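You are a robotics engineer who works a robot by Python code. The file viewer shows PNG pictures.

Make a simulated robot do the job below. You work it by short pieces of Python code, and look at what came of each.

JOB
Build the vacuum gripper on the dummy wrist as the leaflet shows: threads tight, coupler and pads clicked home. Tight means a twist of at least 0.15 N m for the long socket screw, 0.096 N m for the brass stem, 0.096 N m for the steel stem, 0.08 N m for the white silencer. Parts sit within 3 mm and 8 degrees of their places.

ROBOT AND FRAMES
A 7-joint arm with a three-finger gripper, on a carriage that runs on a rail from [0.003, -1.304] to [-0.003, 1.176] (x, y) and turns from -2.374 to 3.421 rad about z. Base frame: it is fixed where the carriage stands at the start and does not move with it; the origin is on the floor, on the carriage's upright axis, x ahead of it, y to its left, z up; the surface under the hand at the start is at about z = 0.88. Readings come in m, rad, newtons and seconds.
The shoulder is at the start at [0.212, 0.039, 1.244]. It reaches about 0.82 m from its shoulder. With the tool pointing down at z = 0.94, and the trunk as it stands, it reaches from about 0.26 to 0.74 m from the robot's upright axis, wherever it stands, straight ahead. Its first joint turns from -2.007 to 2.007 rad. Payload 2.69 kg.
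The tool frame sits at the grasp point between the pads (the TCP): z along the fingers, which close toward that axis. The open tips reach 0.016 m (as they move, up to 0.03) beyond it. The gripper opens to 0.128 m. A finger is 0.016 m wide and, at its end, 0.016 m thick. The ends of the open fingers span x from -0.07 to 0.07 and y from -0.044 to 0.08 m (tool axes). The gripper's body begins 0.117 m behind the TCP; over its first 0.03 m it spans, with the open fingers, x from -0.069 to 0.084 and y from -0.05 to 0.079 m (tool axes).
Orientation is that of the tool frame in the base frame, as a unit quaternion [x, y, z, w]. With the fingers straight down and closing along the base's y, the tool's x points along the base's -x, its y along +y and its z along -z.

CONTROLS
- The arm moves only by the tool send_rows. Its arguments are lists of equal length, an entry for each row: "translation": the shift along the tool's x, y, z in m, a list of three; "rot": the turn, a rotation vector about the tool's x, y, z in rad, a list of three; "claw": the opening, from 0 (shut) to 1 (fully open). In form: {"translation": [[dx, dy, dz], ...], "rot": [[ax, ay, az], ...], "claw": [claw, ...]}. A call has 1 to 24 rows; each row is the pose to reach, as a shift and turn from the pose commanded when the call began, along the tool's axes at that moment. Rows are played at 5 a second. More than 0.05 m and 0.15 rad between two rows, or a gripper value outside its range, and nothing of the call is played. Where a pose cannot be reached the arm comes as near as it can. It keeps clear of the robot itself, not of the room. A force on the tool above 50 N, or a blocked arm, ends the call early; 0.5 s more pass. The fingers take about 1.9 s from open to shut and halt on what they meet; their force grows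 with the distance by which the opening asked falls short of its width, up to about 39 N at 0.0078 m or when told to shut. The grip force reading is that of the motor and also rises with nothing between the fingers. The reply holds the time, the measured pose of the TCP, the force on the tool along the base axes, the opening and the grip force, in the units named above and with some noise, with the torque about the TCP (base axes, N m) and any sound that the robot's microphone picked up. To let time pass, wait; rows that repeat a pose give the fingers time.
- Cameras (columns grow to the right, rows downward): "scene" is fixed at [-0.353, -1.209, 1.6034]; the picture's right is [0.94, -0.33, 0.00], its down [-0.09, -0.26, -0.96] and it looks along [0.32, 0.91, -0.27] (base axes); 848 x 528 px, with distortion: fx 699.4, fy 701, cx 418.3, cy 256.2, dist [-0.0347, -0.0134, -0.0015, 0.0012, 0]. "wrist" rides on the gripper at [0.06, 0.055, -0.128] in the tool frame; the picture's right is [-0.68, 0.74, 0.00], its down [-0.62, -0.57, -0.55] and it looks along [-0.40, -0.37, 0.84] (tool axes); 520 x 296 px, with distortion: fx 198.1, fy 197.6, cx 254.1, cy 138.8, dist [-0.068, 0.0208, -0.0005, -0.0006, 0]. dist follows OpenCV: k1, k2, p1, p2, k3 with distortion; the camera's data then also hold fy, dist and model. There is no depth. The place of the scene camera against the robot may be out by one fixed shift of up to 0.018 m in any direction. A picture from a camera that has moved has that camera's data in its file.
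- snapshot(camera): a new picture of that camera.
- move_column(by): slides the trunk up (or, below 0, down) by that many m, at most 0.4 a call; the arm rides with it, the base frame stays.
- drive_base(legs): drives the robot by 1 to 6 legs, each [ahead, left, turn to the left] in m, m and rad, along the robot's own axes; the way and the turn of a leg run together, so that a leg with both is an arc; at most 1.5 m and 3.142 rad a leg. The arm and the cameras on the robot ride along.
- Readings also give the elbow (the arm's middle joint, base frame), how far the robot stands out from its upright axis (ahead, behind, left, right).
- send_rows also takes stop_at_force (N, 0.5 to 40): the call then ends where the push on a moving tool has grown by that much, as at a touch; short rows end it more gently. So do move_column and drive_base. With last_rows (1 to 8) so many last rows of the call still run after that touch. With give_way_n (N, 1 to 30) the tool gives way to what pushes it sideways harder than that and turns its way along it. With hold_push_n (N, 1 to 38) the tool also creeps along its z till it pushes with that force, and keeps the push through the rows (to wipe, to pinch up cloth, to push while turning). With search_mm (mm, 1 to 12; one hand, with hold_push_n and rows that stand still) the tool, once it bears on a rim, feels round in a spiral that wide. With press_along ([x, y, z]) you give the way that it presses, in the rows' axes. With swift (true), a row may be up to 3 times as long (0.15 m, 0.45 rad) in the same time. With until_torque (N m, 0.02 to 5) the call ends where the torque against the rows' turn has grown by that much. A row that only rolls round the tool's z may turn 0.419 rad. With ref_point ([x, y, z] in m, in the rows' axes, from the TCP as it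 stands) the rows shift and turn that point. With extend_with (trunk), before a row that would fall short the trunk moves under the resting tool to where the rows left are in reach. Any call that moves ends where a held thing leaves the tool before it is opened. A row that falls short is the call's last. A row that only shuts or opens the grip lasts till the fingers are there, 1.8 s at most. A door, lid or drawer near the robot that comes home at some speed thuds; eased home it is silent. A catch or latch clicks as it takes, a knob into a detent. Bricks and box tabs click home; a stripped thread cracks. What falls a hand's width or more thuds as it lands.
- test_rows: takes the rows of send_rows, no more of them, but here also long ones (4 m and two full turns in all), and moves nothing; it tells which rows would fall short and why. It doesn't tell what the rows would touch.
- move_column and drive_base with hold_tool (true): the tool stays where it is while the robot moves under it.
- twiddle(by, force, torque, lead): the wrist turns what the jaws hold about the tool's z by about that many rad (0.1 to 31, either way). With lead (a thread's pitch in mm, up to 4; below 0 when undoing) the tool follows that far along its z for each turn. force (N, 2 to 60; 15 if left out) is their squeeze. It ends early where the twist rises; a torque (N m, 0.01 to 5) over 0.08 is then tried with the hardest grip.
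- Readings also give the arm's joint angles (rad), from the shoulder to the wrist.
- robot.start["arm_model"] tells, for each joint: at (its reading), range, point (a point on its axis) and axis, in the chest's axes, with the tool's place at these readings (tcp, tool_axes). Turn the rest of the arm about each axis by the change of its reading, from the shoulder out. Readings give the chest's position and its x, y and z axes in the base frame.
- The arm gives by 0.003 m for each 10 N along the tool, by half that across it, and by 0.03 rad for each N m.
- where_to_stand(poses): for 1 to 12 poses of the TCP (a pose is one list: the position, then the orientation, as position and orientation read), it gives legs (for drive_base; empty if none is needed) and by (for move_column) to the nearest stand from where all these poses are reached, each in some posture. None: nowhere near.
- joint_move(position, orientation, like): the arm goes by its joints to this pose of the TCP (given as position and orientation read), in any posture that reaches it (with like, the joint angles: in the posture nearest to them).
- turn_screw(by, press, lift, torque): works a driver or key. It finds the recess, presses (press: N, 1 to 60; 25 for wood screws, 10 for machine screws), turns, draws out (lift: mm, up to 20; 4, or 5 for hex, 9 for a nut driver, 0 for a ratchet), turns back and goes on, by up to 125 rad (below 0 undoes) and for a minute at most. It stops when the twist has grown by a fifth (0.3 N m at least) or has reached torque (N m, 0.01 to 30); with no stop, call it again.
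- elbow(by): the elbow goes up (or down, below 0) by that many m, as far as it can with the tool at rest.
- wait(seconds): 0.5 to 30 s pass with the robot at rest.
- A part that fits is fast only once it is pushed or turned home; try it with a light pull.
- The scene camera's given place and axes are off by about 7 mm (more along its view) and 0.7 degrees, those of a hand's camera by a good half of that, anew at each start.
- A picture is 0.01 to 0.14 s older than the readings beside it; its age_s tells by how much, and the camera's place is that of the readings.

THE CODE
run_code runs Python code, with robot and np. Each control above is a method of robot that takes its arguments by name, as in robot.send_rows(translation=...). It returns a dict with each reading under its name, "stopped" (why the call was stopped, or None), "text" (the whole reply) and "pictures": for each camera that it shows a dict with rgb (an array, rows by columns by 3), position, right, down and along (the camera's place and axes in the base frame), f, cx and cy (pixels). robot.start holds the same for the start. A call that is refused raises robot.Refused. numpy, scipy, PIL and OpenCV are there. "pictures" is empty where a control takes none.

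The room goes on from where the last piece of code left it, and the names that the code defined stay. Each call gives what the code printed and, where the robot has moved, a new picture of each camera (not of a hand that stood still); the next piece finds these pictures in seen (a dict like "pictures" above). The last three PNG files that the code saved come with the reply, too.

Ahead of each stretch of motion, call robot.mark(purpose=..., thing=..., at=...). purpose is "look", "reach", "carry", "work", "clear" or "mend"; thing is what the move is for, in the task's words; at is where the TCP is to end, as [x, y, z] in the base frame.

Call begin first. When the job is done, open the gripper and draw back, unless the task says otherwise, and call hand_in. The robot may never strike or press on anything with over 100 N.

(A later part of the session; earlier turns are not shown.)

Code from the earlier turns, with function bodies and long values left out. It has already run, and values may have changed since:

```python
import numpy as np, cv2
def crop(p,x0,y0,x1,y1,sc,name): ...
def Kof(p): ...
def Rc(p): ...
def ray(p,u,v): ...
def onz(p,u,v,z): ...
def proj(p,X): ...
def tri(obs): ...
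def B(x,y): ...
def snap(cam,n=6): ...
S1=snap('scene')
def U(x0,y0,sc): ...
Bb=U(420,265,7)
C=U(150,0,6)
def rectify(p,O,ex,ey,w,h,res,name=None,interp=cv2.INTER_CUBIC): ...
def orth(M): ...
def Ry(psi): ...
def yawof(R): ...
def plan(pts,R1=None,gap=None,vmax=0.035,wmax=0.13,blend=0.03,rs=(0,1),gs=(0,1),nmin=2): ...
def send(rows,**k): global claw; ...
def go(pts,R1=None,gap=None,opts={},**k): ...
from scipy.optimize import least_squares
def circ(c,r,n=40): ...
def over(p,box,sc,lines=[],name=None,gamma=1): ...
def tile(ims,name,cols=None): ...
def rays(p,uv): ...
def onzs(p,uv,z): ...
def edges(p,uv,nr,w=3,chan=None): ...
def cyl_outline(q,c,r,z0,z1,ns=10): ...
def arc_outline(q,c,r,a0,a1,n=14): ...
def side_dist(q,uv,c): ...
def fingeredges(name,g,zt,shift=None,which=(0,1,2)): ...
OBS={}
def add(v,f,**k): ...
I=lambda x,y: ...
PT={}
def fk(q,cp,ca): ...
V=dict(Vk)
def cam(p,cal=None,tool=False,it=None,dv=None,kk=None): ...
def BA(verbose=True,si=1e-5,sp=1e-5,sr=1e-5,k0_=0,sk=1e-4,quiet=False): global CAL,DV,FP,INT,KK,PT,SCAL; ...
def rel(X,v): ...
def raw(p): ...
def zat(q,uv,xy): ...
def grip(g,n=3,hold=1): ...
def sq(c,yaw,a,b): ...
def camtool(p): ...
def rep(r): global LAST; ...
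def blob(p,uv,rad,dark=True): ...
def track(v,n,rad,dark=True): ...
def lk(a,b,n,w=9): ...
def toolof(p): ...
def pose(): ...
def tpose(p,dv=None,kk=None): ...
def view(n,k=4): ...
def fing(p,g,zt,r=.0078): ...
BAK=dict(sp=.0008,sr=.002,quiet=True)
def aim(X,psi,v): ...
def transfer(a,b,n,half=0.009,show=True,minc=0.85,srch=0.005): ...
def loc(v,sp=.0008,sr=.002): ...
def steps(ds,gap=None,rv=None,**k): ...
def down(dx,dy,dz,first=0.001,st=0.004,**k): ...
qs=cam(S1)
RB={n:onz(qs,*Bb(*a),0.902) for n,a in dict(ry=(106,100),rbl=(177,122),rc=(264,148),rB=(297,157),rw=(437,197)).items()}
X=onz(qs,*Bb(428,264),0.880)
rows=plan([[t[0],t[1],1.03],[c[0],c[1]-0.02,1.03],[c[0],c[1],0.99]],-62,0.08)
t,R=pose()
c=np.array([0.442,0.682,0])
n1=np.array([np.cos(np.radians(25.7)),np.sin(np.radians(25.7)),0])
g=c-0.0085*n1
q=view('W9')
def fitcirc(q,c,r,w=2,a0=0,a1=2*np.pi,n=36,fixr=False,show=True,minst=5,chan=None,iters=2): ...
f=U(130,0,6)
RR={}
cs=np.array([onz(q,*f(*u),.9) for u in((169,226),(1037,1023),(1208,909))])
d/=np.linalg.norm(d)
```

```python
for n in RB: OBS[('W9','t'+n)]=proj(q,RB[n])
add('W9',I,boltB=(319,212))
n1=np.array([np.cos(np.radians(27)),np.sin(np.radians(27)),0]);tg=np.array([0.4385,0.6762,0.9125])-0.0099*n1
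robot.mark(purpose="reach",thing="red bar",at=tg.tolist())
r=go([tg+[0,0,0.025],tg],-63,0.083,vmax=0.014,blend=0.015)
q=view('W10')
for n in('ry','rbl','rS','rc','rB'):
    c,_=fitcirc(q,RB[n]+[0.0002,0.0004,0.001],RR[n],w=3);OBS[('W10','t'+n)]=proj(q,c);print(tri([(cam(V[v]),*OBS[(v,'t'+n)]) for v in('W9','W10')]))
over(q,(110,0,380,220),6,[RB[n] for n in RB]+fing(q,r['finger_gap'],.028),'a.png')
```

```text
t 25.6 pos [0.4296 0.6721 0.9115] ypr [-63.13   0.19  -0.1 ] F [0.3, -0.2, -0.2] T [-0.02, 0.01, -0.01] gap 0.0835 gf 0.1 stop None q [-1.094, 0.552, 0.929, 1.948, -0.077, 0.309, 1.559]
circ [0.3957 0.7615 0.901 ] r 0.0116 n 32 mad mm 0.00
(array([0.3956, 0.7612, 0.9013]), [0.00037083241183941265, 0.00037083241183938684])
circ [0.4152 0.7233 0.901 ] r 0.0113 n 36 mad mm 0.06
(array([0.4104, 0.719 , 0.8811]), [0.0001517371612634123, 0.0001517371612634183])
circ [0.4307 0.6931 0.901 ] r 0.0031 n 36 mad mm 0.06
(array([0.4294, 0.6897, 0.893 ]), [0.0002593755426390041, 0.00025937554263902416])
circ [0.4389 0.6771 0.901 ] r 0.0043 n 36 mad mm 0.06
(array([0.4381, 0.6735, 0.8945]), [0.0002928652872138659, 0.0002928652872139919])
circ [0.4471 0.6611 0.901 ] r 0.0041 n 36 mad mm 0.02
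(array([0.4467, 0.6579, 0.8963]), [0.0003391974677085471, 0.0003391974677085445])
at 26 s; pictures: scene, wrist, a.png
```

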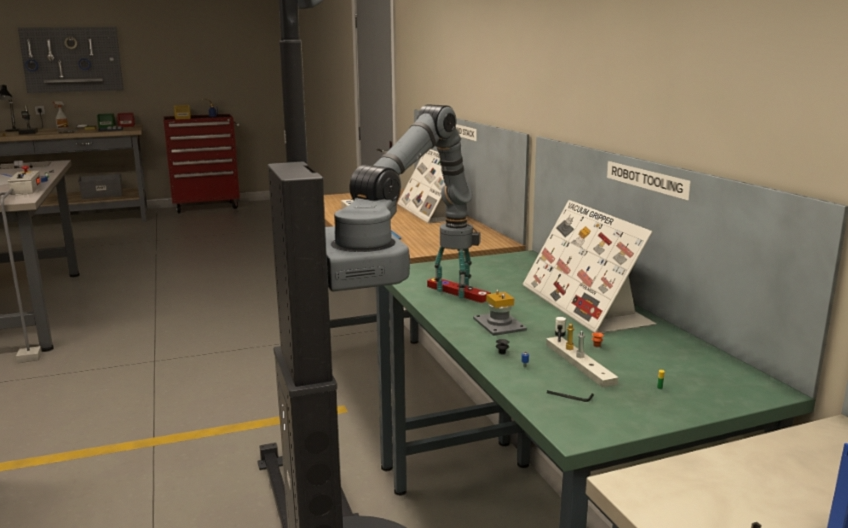

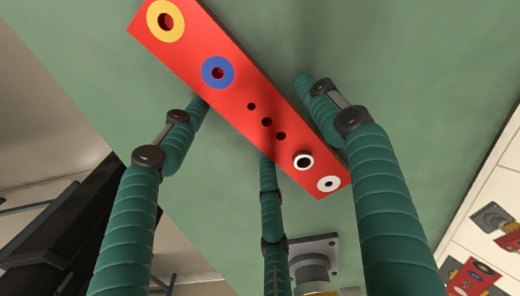

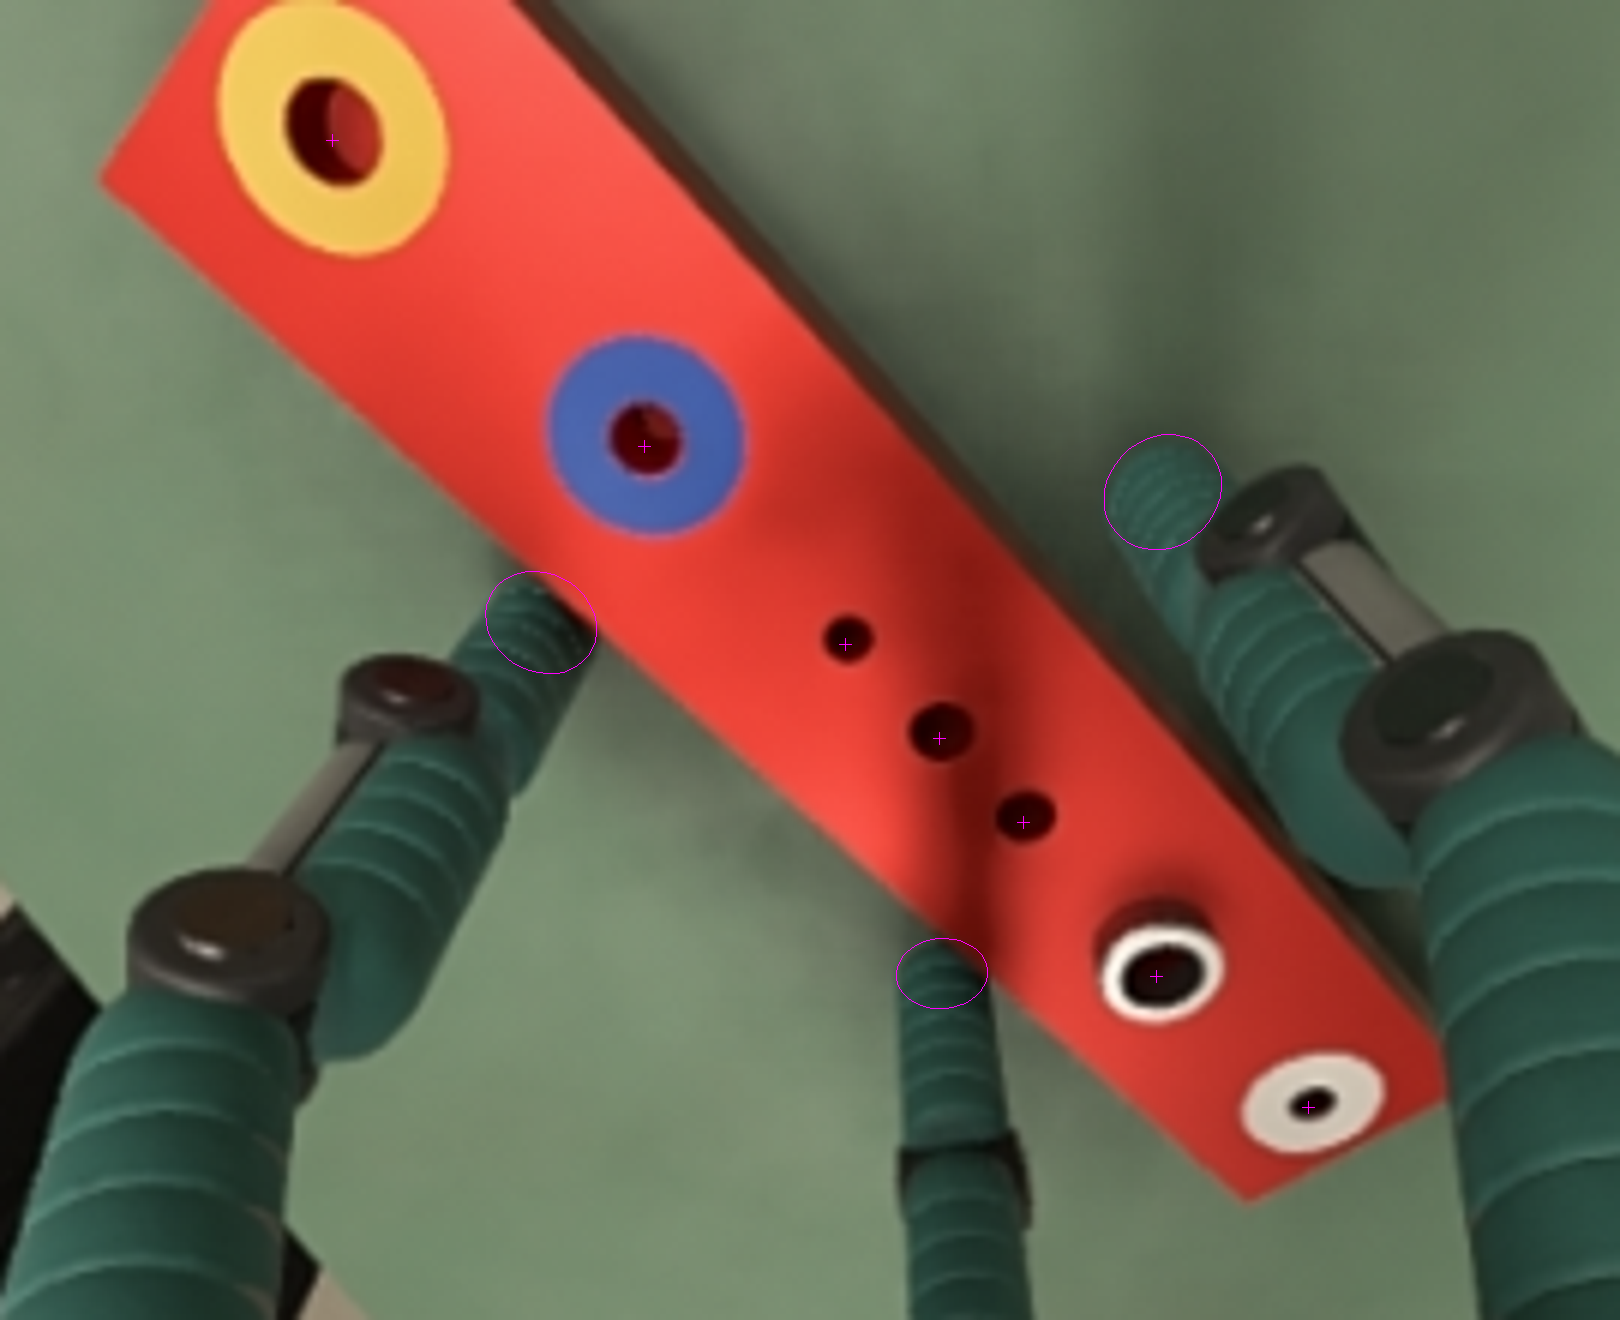

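```python
r=grip(0.055,4,2)
q=view('W11')
BM=dict(ry=-.095,rbl=-.052,rS=-.018,rc=0,rB=.018,rw=.095)
Hb={n:fitcirc(q,RB[n]+[0.0005,0.0012,0.002],RR[n],w=3)[0] for n in BM}
d=Hb['rw']-Hb['ry'];L=np.linalg.norm(d);d/=L;ang=np.degrees(np.arctan2(d[1],d[0]));print(L,ang,{n:float(((Hb[n]-Hb['rc'])@d).round(4)) for n in Hb})
t,R=tpose(V['W11']);Hbt={n:(Hb[n]-t)@R for n in Hb};print(Hbt)
over(q,(110,0,380,220),6,[Hb[n] for n in Hb]+fing(q,r['finger_gap'],.029),'a.png')
if r['grasp_force']>25:
    psi=yawof(R)[0]+(-90.1-ang);C0=np.array([0.4443,0.3965,0.9416]);tg=C0-Ry(psi)@Hbt['rc'];tg[2]=1.03;print(psi,tg)
    robot.mark(purpose="carry",thing="red bar",at=[tg[0],tg[1],0.993])
    r=go([[t[0],t[1],1.055],[tg[0],tg[1],1.055],tg],psi,blend=0.06,rs=(0.08,0.85),vmax=0.03)
    q=view('W12');t,R=tpose(q)
    over(q,(110,0,380,220),6,[t+R@Hbt[n] for n in Hb]+[PT[n] for n in('boltB','boltL','boltF','pinS','pinB')],'b.png')
```

```text
t 27.7 pos [0.4288 0.6716 0.912 ] ypr [-63.13   0.07  -0.06] F [0.1, 1.2, 0.2] T [-0.12, -0.02, -0.01] gap 0.0639 gf 36.5 stop None q [-1.096, 0.553, 0.927, 1.953, -0.073, 0.304, 1.557]
   >> mean force: [0.22, 0.14, 0.28]
circ [0.3951 0.7609 0.902 ] r 0.0115 n 32 mad mm 0.04
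circ [0.4144 0.7228 0.902 ] r 0.0113 n 36 mad mm 0.06
circ [0.4297 0.6927 0.902 ] r 0.0031 n 36 mad mm 0.02
circ [0.4378 0.6767 0.902 ] r 0.0043 n 36 mad mm 0.02
circ [0.4458 0.6608 0.902 ] r 0.0041 n 36 mad mm 0.07
circ [0.4806 0.592  0.902 ] r 0.0116 n 27 mad mm 0.09
0.1893493501799631 -63.15789191875903 {'ry': -0.0945, 'rbl': -0.0518, 'rS': -0.018, 'rc': 0.0, 'rB': 0.0178, 'rw': 0.0949}
{'ry': array([0.0949, 0.0103, 0.0099]), 'rbl': array([0.0522, 0.0103, 0.0099]), 'rS': array([0.0184, 0.0103, 0.0099]), 'rc': array([0.0005, 0.0103, 0.0099]), 'rB': array([-0.0173,  0.0102,  0.0099]), 'rw': array([-0.0944,  0.0102,  0.01  ])}
-90.07165766498704 [0.434 0.396 1.03 ]
t 31.8 pos [0.4347 0.3962 1.0292] ypr [-89.91  -0.15  -0.12] F [0.7, -0.4, -5.9] T [0.02, 0.06, 0.01] gap 0.0639 gf 36.1 stop None q [-0.717, 0.949, 0.401, 2.367, -0.113, 0.428, 1.223]
at 32 s; pictures: scene, wrist, a.png, b.png
```

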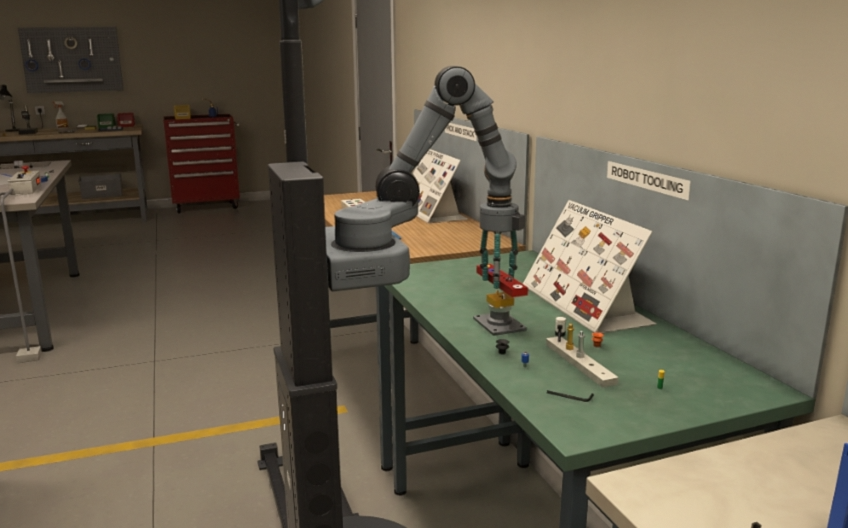

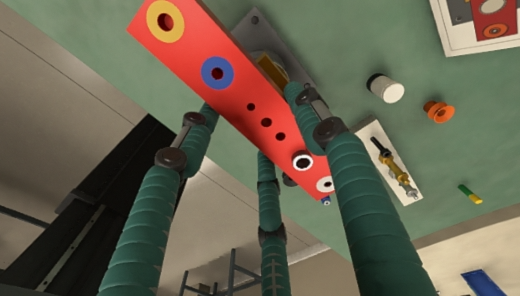

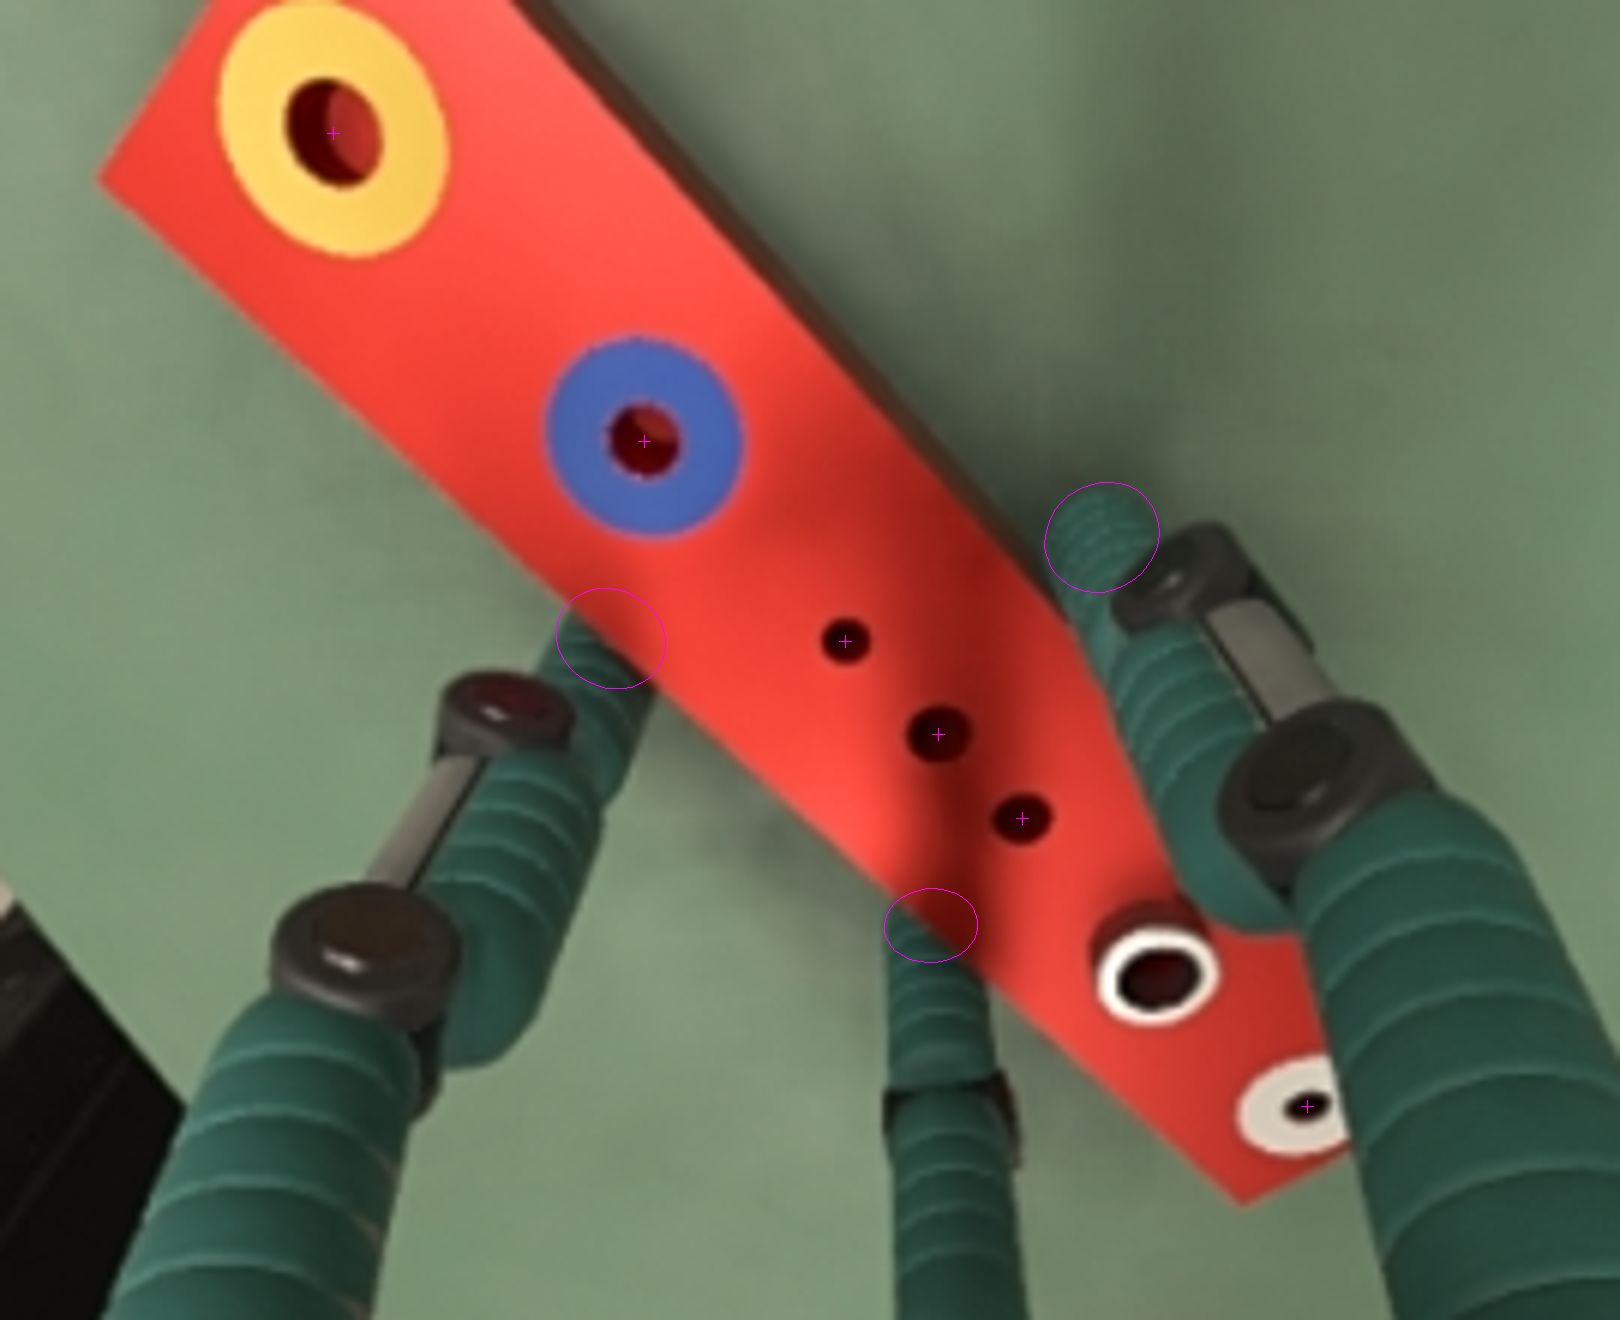

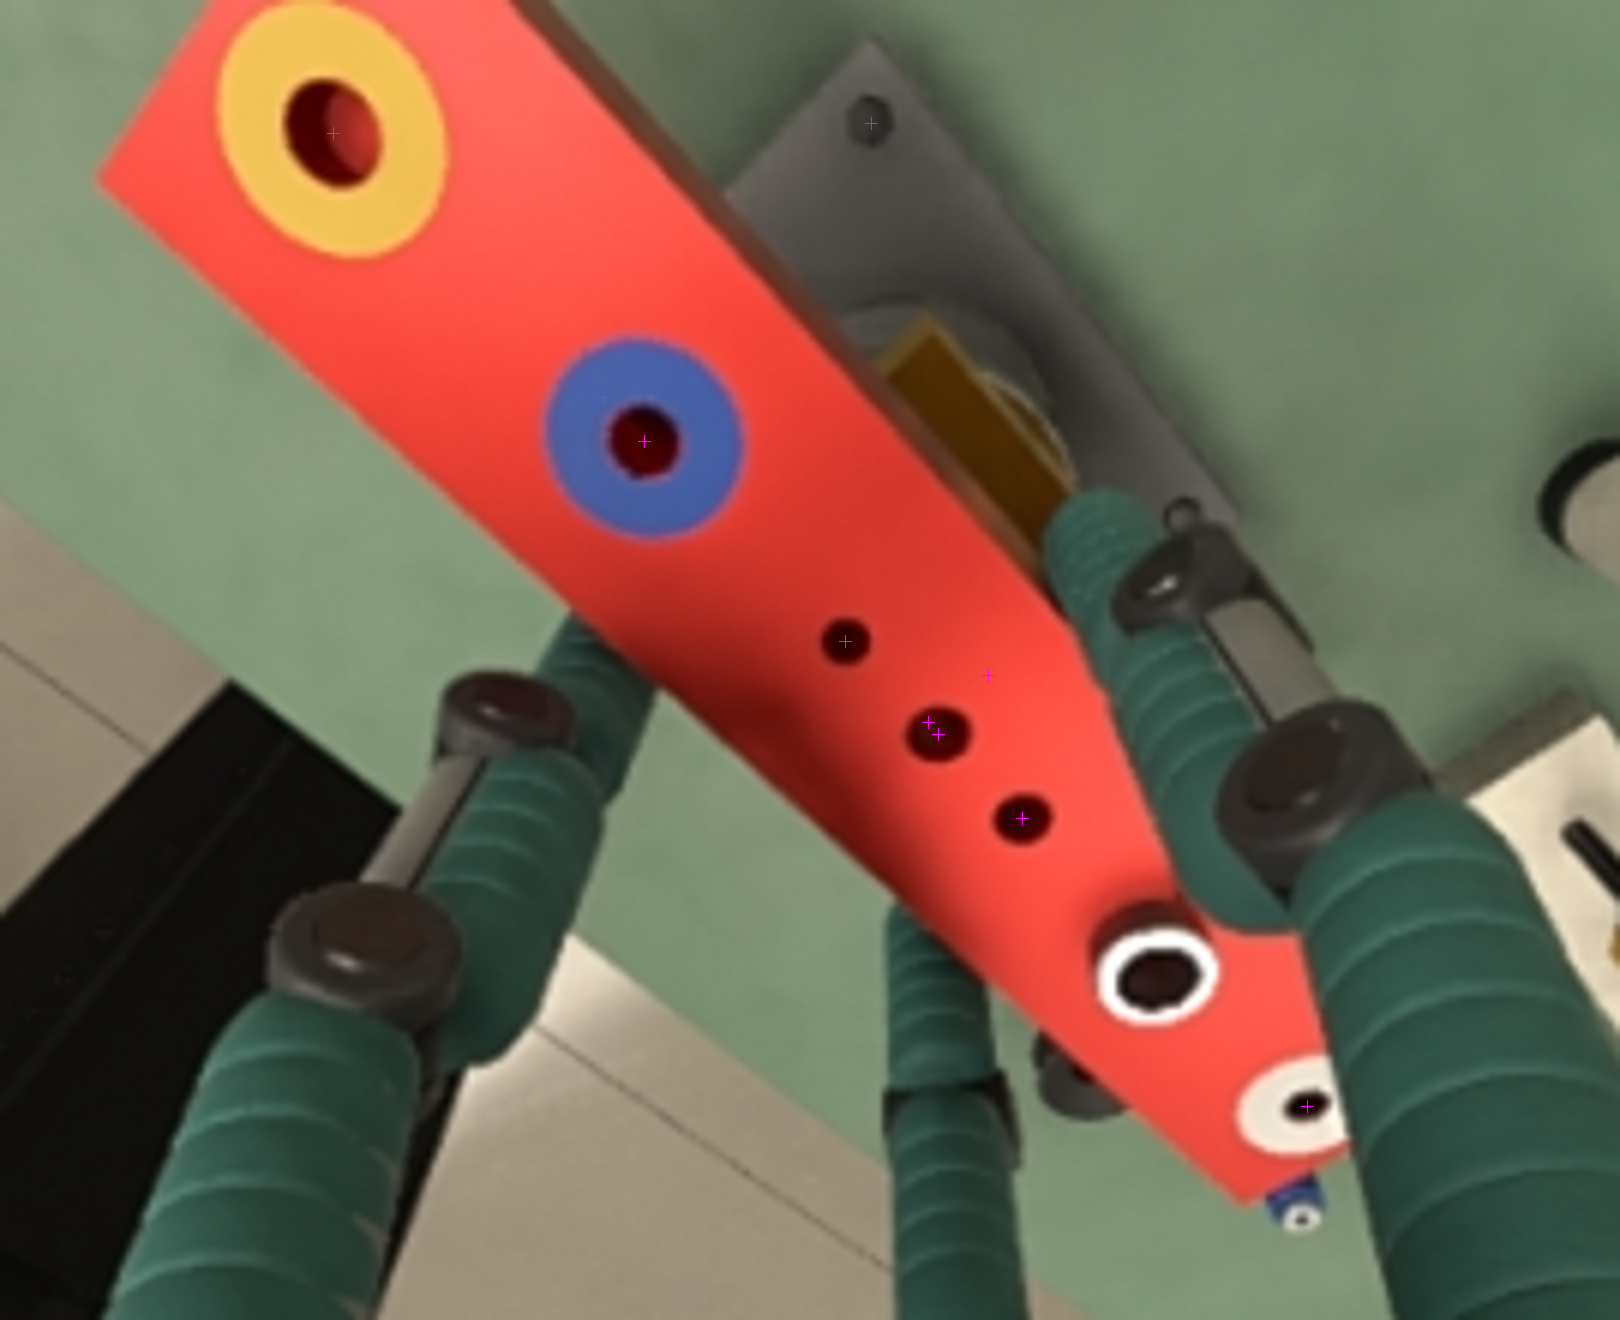

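```python
add('W12',U(110,0,6),boltB=(870,121),pB=(872,37),boltR=(1183,515),blue=(1302,1218))
t,R=loc('W12');rc=t+R@np.array([0.0003,0.0101,0.0104]);print(rc,t+R@Hbt['ry'],t+R@Hbt['rw']);d=C0-rc;print(d)
crop(V['W12'],340,60,500,220,8,'b.png')
if np.linalg.norm(d[:2])<0.003:
    r=down(d[0],d[1],0.039,first=0.004,st=0.004,stop_at_force=5)
    q=view('W13');t,R=tpose(q)
    over(q,(110,0,380,220),6,[t+R@Hbt[n] for n in Hb]+[PT[n] for n in('boltB','boltL','boltF','pinS','pinB')],'a.png')
```

```text
W12 n 4 dv [-0.3 -0.4  0.6 -0.2 -0.2 -1. ] rms 0.17 tool [0.4345 0.3957 1.0298] [-89.96  -0.16  -0.13]
[0.4446 0.396  1.0195] [0.4447 0.4906 1.0197] [0.4447 0.3013 1.0201]
[-0.0003  0.0005 -0.0779]
t 34.5 pos [0.4327 0.397  0.9937] ypr [-89.9   -0.15  -0.08] F [0.0, 0.0, -5.2] T [0.0, 0.06, -0.01] gap 0.0639 gf 36.7 stop stopped in row 10: the force on the tool changed by as much as was asked; the commanded pose now lies on the row's line, as far along as the tool got q [-0.737, 0.974, 0.534, 2.375, -0.072, 0.265, 1.262]
   >> stopped in row 10: the force on the tool changed by as much as was asked; the commanded pose now lies on the row's line, as far along as the tool got
at 35 s; pictures: scene, wrist, b.png, a.png
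```

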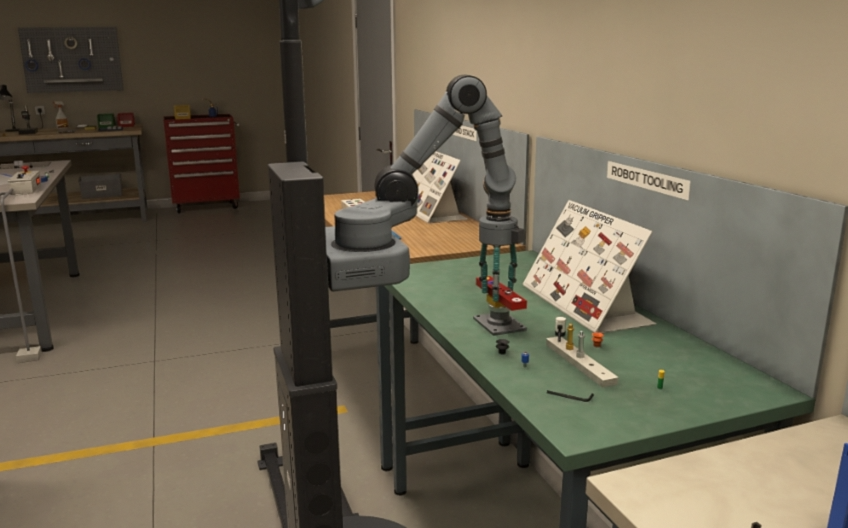

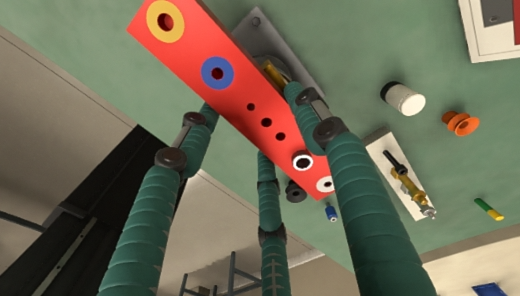

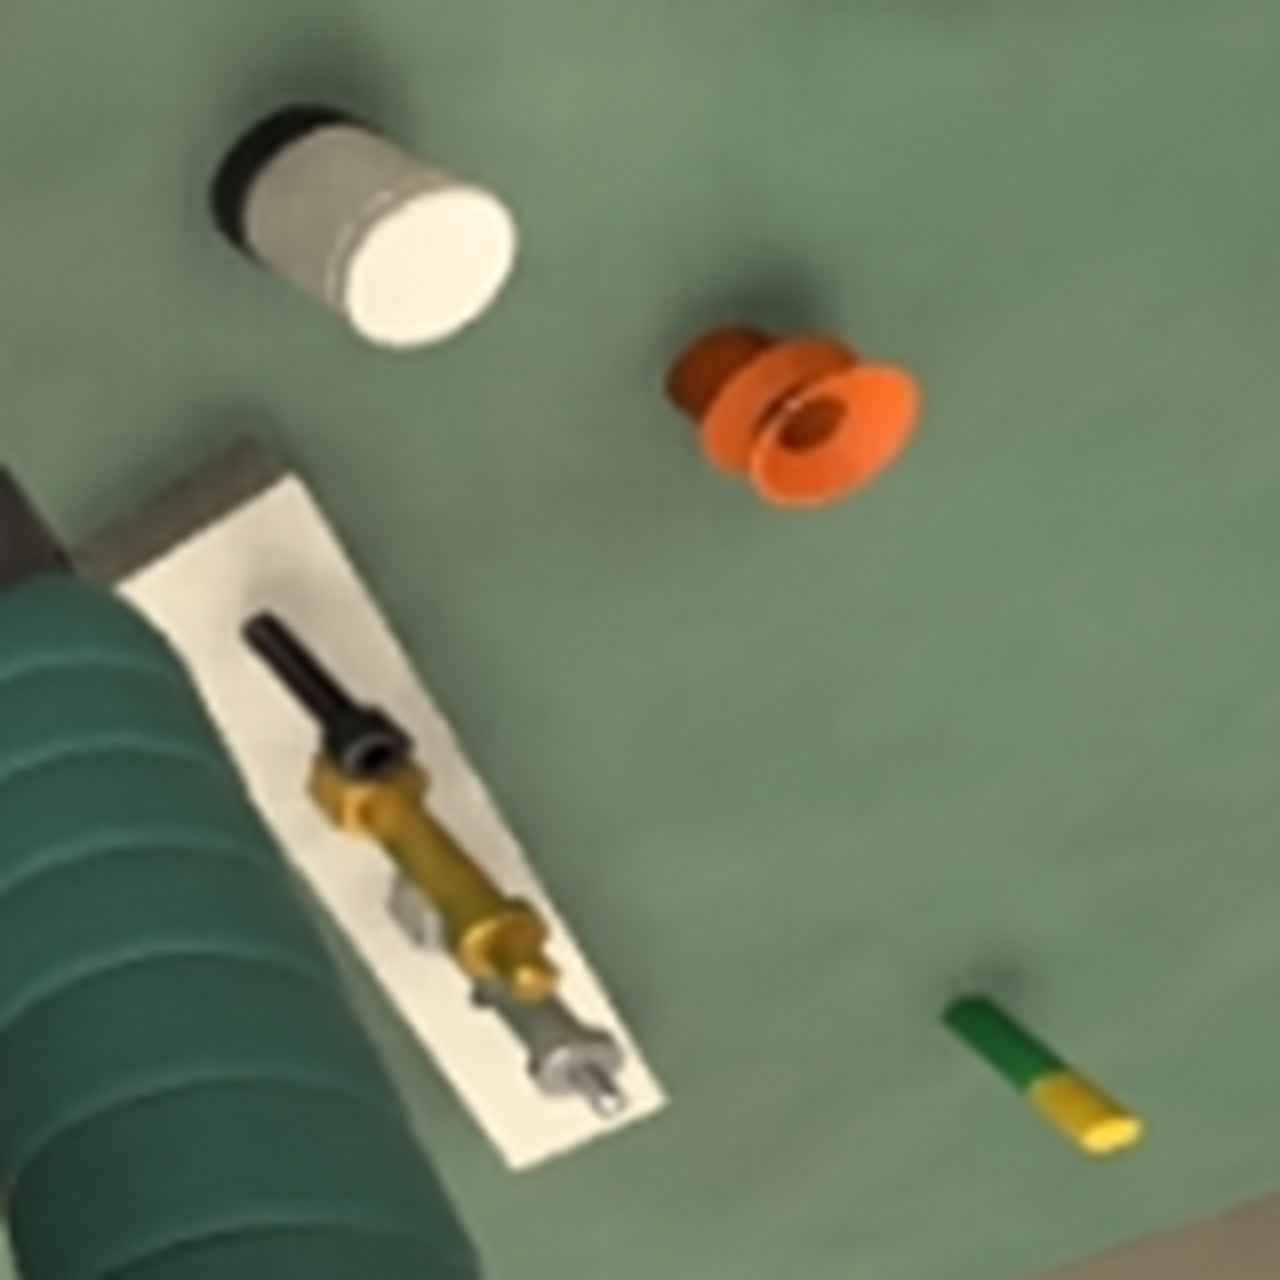

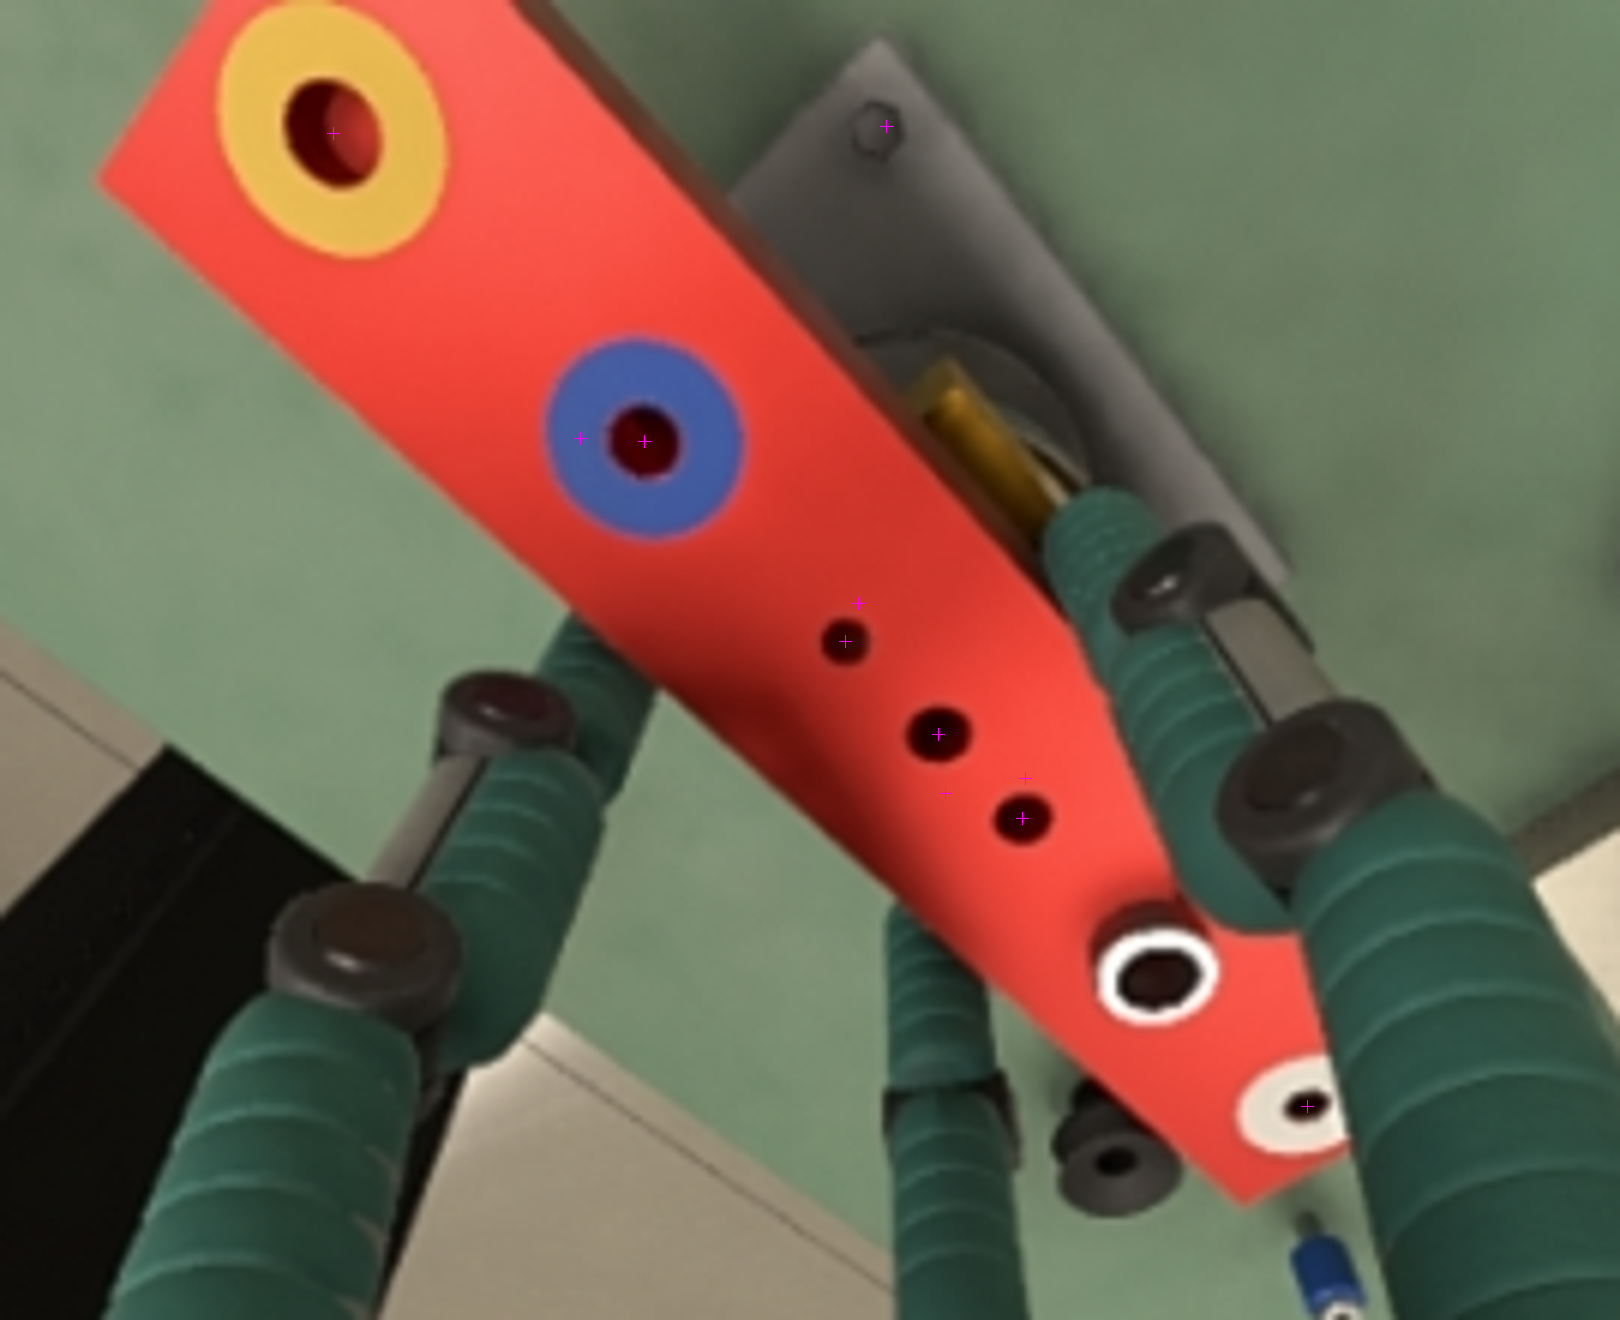

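```python
add('W13',U(110,0,6),boltB=(877,130),pB=(883,36),rc=(938,734),rS=(845,641),rB=(1022,818),ry=(333,133),rbl=(644,441),rw=(1307,1106),blue=(1342,1318))
add('W12',U(340,60,8),sil=(432,267),screw=(375,753),cart=(1112,1134),rc1=(515,1170),rc2=(667,1102),rc3=(294,472))
robot.mark(purpose="clear",thing="red bar",at=[0.4335,0.3965,1.04])
r=grip(0.080,1,0)
t,R=pose();g=PT['screw']
robot.mark(purpose="reach",thing="long socket screw",at=[g[0],g[1],0.96])
r=go([[t[0],t[1],1.06],[g[0],g[1],1.05],[g[0],g[1],0.985]],-15,0.034,blend=0.035,rs=(0.15,0.85),gs=(0.15,0.85),vmax=0.03)
q=view('W14')
over(q,(180,60,330,190),9,[circ(g,.0065),circ(g-[0,0,.008],.0065),PT['brass']]+fing(q,r['finger_gap'],.0295),'a.png',gamma=.6)
```

```text
t 35.3 pos [0.4329 0.397  0.9937] ypr [-89.9   -0.16  -0.08] F [-0.3, 0.6, -0.2] T [-0.01, 0.02, 0.0] gap 0.0801 gf 0.1 stop None q [-0.737, 0.974, 0.534, 2.374, -0.072, 0.265, 1.262]
   >> mean force: [0.03, 0.1, -1.39]
t 39.6 pos [0.515  0.2037 0.9853] ypr [-15.25  -0.06  -0.15] F [0.1, -0.4, -0.4] T [-0.03, 0.03, -0.01] gap 0.0353 gf 0.0 stop None q [-0.106, 0.613, 0.7, 1.998, -0.129, 0.515, -0.382]
at 40 s; pictures: scene, wrist, a.png
```

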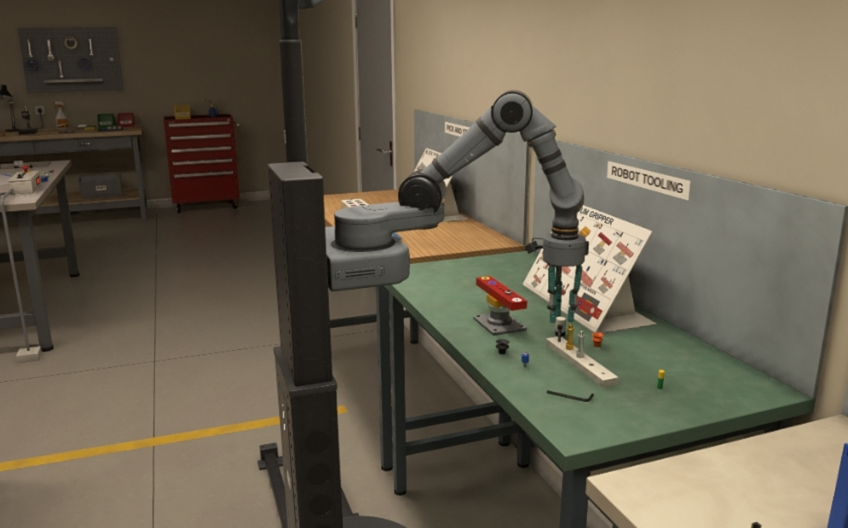

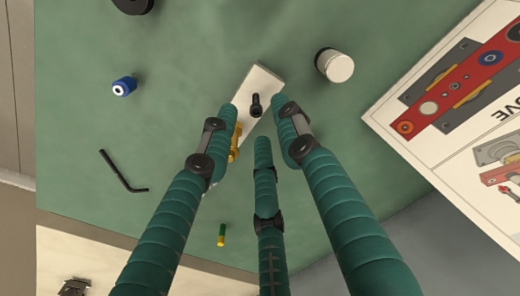

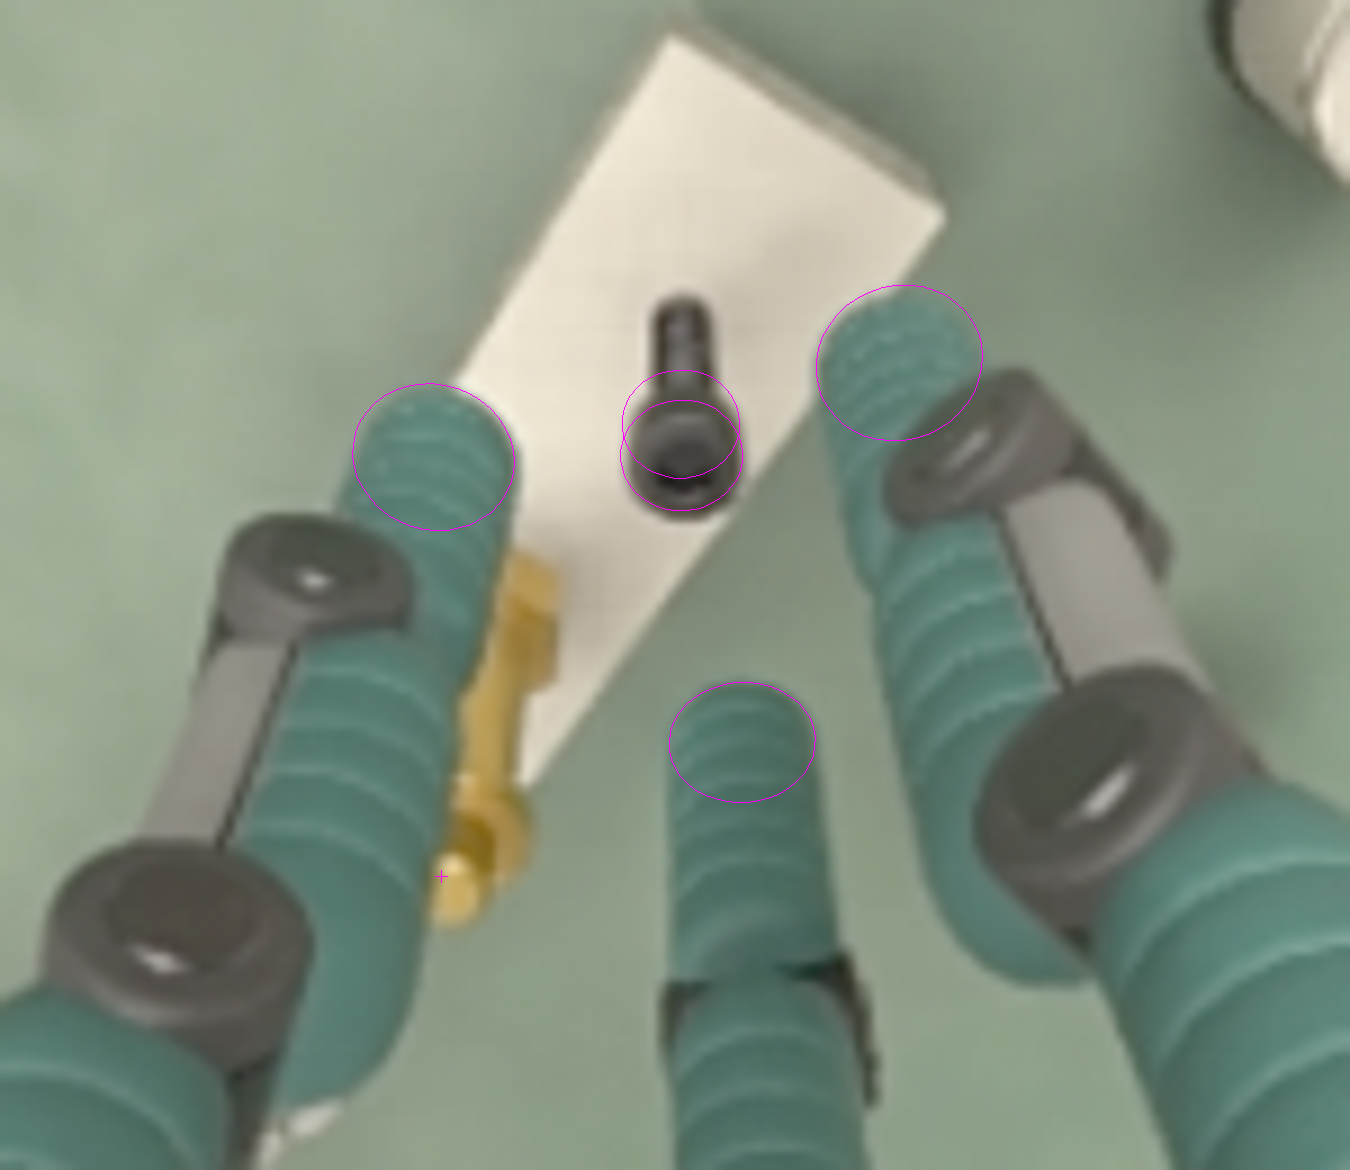

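```python
add('W14',U(180,60,9),screw=(685,466),brass=(453,896),rc3=(946,216),rc4=(671,35))
c,rr=fitcirc(q,PT['sil'],.0145,w=3);OBS[('W14','sil')]=proj(q,c)
OBS[('W14','blue')]=blob(V['W14'],(117.3,91),3.5);add('W14',I,cart=(220.8,244.5))
add('W6',U(220,140,8),rc3=(822,126),rc4=(648,154));add('W1',C,rc3=(507,602),rc4=(440,538))
for v in('W12','W13','W1','W2'):
    qq=cam(V[v]);c,rr=fitcirc(qq,PT['sil'],.0145,w=2.5);OBS[(v,'sil')]=proj(qq,c)
for v in('W0','W1'): OBS.pop((v,'brass'));OBS.pop((v,'steel'))
for k in [k for k in OBS if k[0] in('W9','W10')]: OBS.pop(k)
fingeredges('W14',.0353,.0295)
BA(['fh','pinB','pinS','boltB','screw','brass','steel','sil','cart','blue','black','orange','rc1','rc2','rc3','rc4','rs'],**BAK)
t,R=tpose(V['W13']);print(t+R@np.array([0.0003,0.0101,0.0104]))
g=PT['screw'];ims=[]
for v in('W3','W4','W8','W12','W13','W14'):
    qq=cam(V[v]);u,w=proj(qq,g-[0,0,.018]);ims.append(over(qq,(u-28,w-28,u+28,w+28),9,[circ(g,.0065),circ(g-[0,0,.008],.0065),circ([g[0],g[1],.897],.004)],gamma=.5))
tile(ims,'a.png',3)
```

```text
circ [0.5622 0.2764 0.924 ] r 0.0129 n 36 mad mm 0.13
circ [0.5615 0.2755 0.924 ] r 0.0131 n 36 mad mm 0.10
circ [0.5604 0.2764 0.924 ] r 0.0131 n 36 mad mm 0.12
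circ [0.5612 0.2765 0.924 ] r 0.0131 n 36 mad mm 0.25
circ [0.5614 0.2756 0.924 ] r 0.0130 n 36 mad mm 0.16
cost 186.9 CAL [ 0.0024 -0.0015  0.0006  0.004  -0.0064 -0.0039] sd [0.0002 0.0002 0.0005 0.0012 0.0012 0.0007] 
SCAL [ 0.0014  0.009  -0.0072 -0.0068  0.0134 -0.0064] FP [0.0078 0.0073 0.0081] INT [-0. -0. -0.  0. -0.] KK -0.00 +-0.00
W0 rms 0.16 dv mm/mrad [ 0.1 -0.2 -0.2 -1.5  0.3  0.6] []
W1 rms 0.13 dv mm/mrad [ 0.  -0.2 -0.5 -2.6 -0.  -1.4] []
W2 rms 0.21 dv mm/mrad [-0.7  0.6  0.6  0.6 -1.3 -0.1] []
S1 rms 0.24 dv mm/mrad [0.] [('orange', [-0.3, 1.4])]
W3 rms 0.15 dv mm/mrad [ 0.2 -0.3  0.  -1.  -0.4  1.9] []
W4 rms 0.16 dv mm/mrad [ 0.4 -0.1 -0.  -0.5  0.8  1.5] []
W5 rms 0.23 dv mm/mrad [-0.7 -0.3 -0.5  0.1  1.6  1.8] []
W6 rms 0.18 dv mm/mrad [-0.   0.5  0.2  1.6 -0.  -0.4] []
W7 rms 0.21 dv mm/mrad [ 0.5  0.6  0.3  0.1 -1.3 -0.2] []
W8 rms 0.22 dv mm/mrad [ 0.  -0.2 -0.1  0.  -0.2 -0.8] []
W12 rms 0.14 dv mm/mrad [-0.3 -0.6  0.5  0.5  0.5 -0.6] []
W13 rms 0.20 dv mm/mrad [ 1.  -0.1  0.2 -0.2 -0.7 -0.7] []
W14 rms 0.20 dv mm/mrad [-0.6  0.3 -0.7  1.3  0.2 -0.8] []
rs [0.5147 0.0115 0.8968] [0.0005 0.0009 0.0009]
orange [0.6116 0.1816 0.9061] [0.0006 0.0007 0.0012]
cart [ 0.6106 -0.0658  0.9211] [0.0006 0.0011 0.0009]
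rc1 [ 0.4948 -0.0174  0.8969] [0.0006 0.001  0.0011]
rc2 [ 0.5352 -0.0178  0.897 ] [0.0006 0.0011 0.0011]
sil [0.5611 0.2765 0.9247] [0.0004 0.0005 0.0008]
black [0.3702 0.2289 0.9081] [0.0004 0.0007 0.0009]
blue [0.3847 0.1373 0.9155] [0.0004 0.0008 0.0009]
screw [0.5143 0.2034 0.9396] [0.0003 0.0006 0.0008]
fh [0.4446 0.3967 0.9418] [0.0003 0.0004 0.0009]
boltB [0.4834 0.4505 0.8915] [0.0003 0.0003 0.0009]
brass [0.5142 0.1554 0.9614] [0.0004 0.0007 0.0008]
steel [0.5145 0.1076 0.9607] [0.0004 0.0009 0.0008]
pinB [0.4444 0.3787 0.973 ] [0.0003 0.0004 0.0008]
pinS [0.4442 0.4146 0.9731] [0.0003 0.0004 0.001 ]
rc3 [0.5344 0.2321 0.897 ] [0.0004 0.0006 0.0011]
rc4 [0.4943 0.2322 0.8971] [0.0004 0.0006 0.0013]
[0.4438 0.3971 0.9835]
at 40 s; pictures: a.png
```

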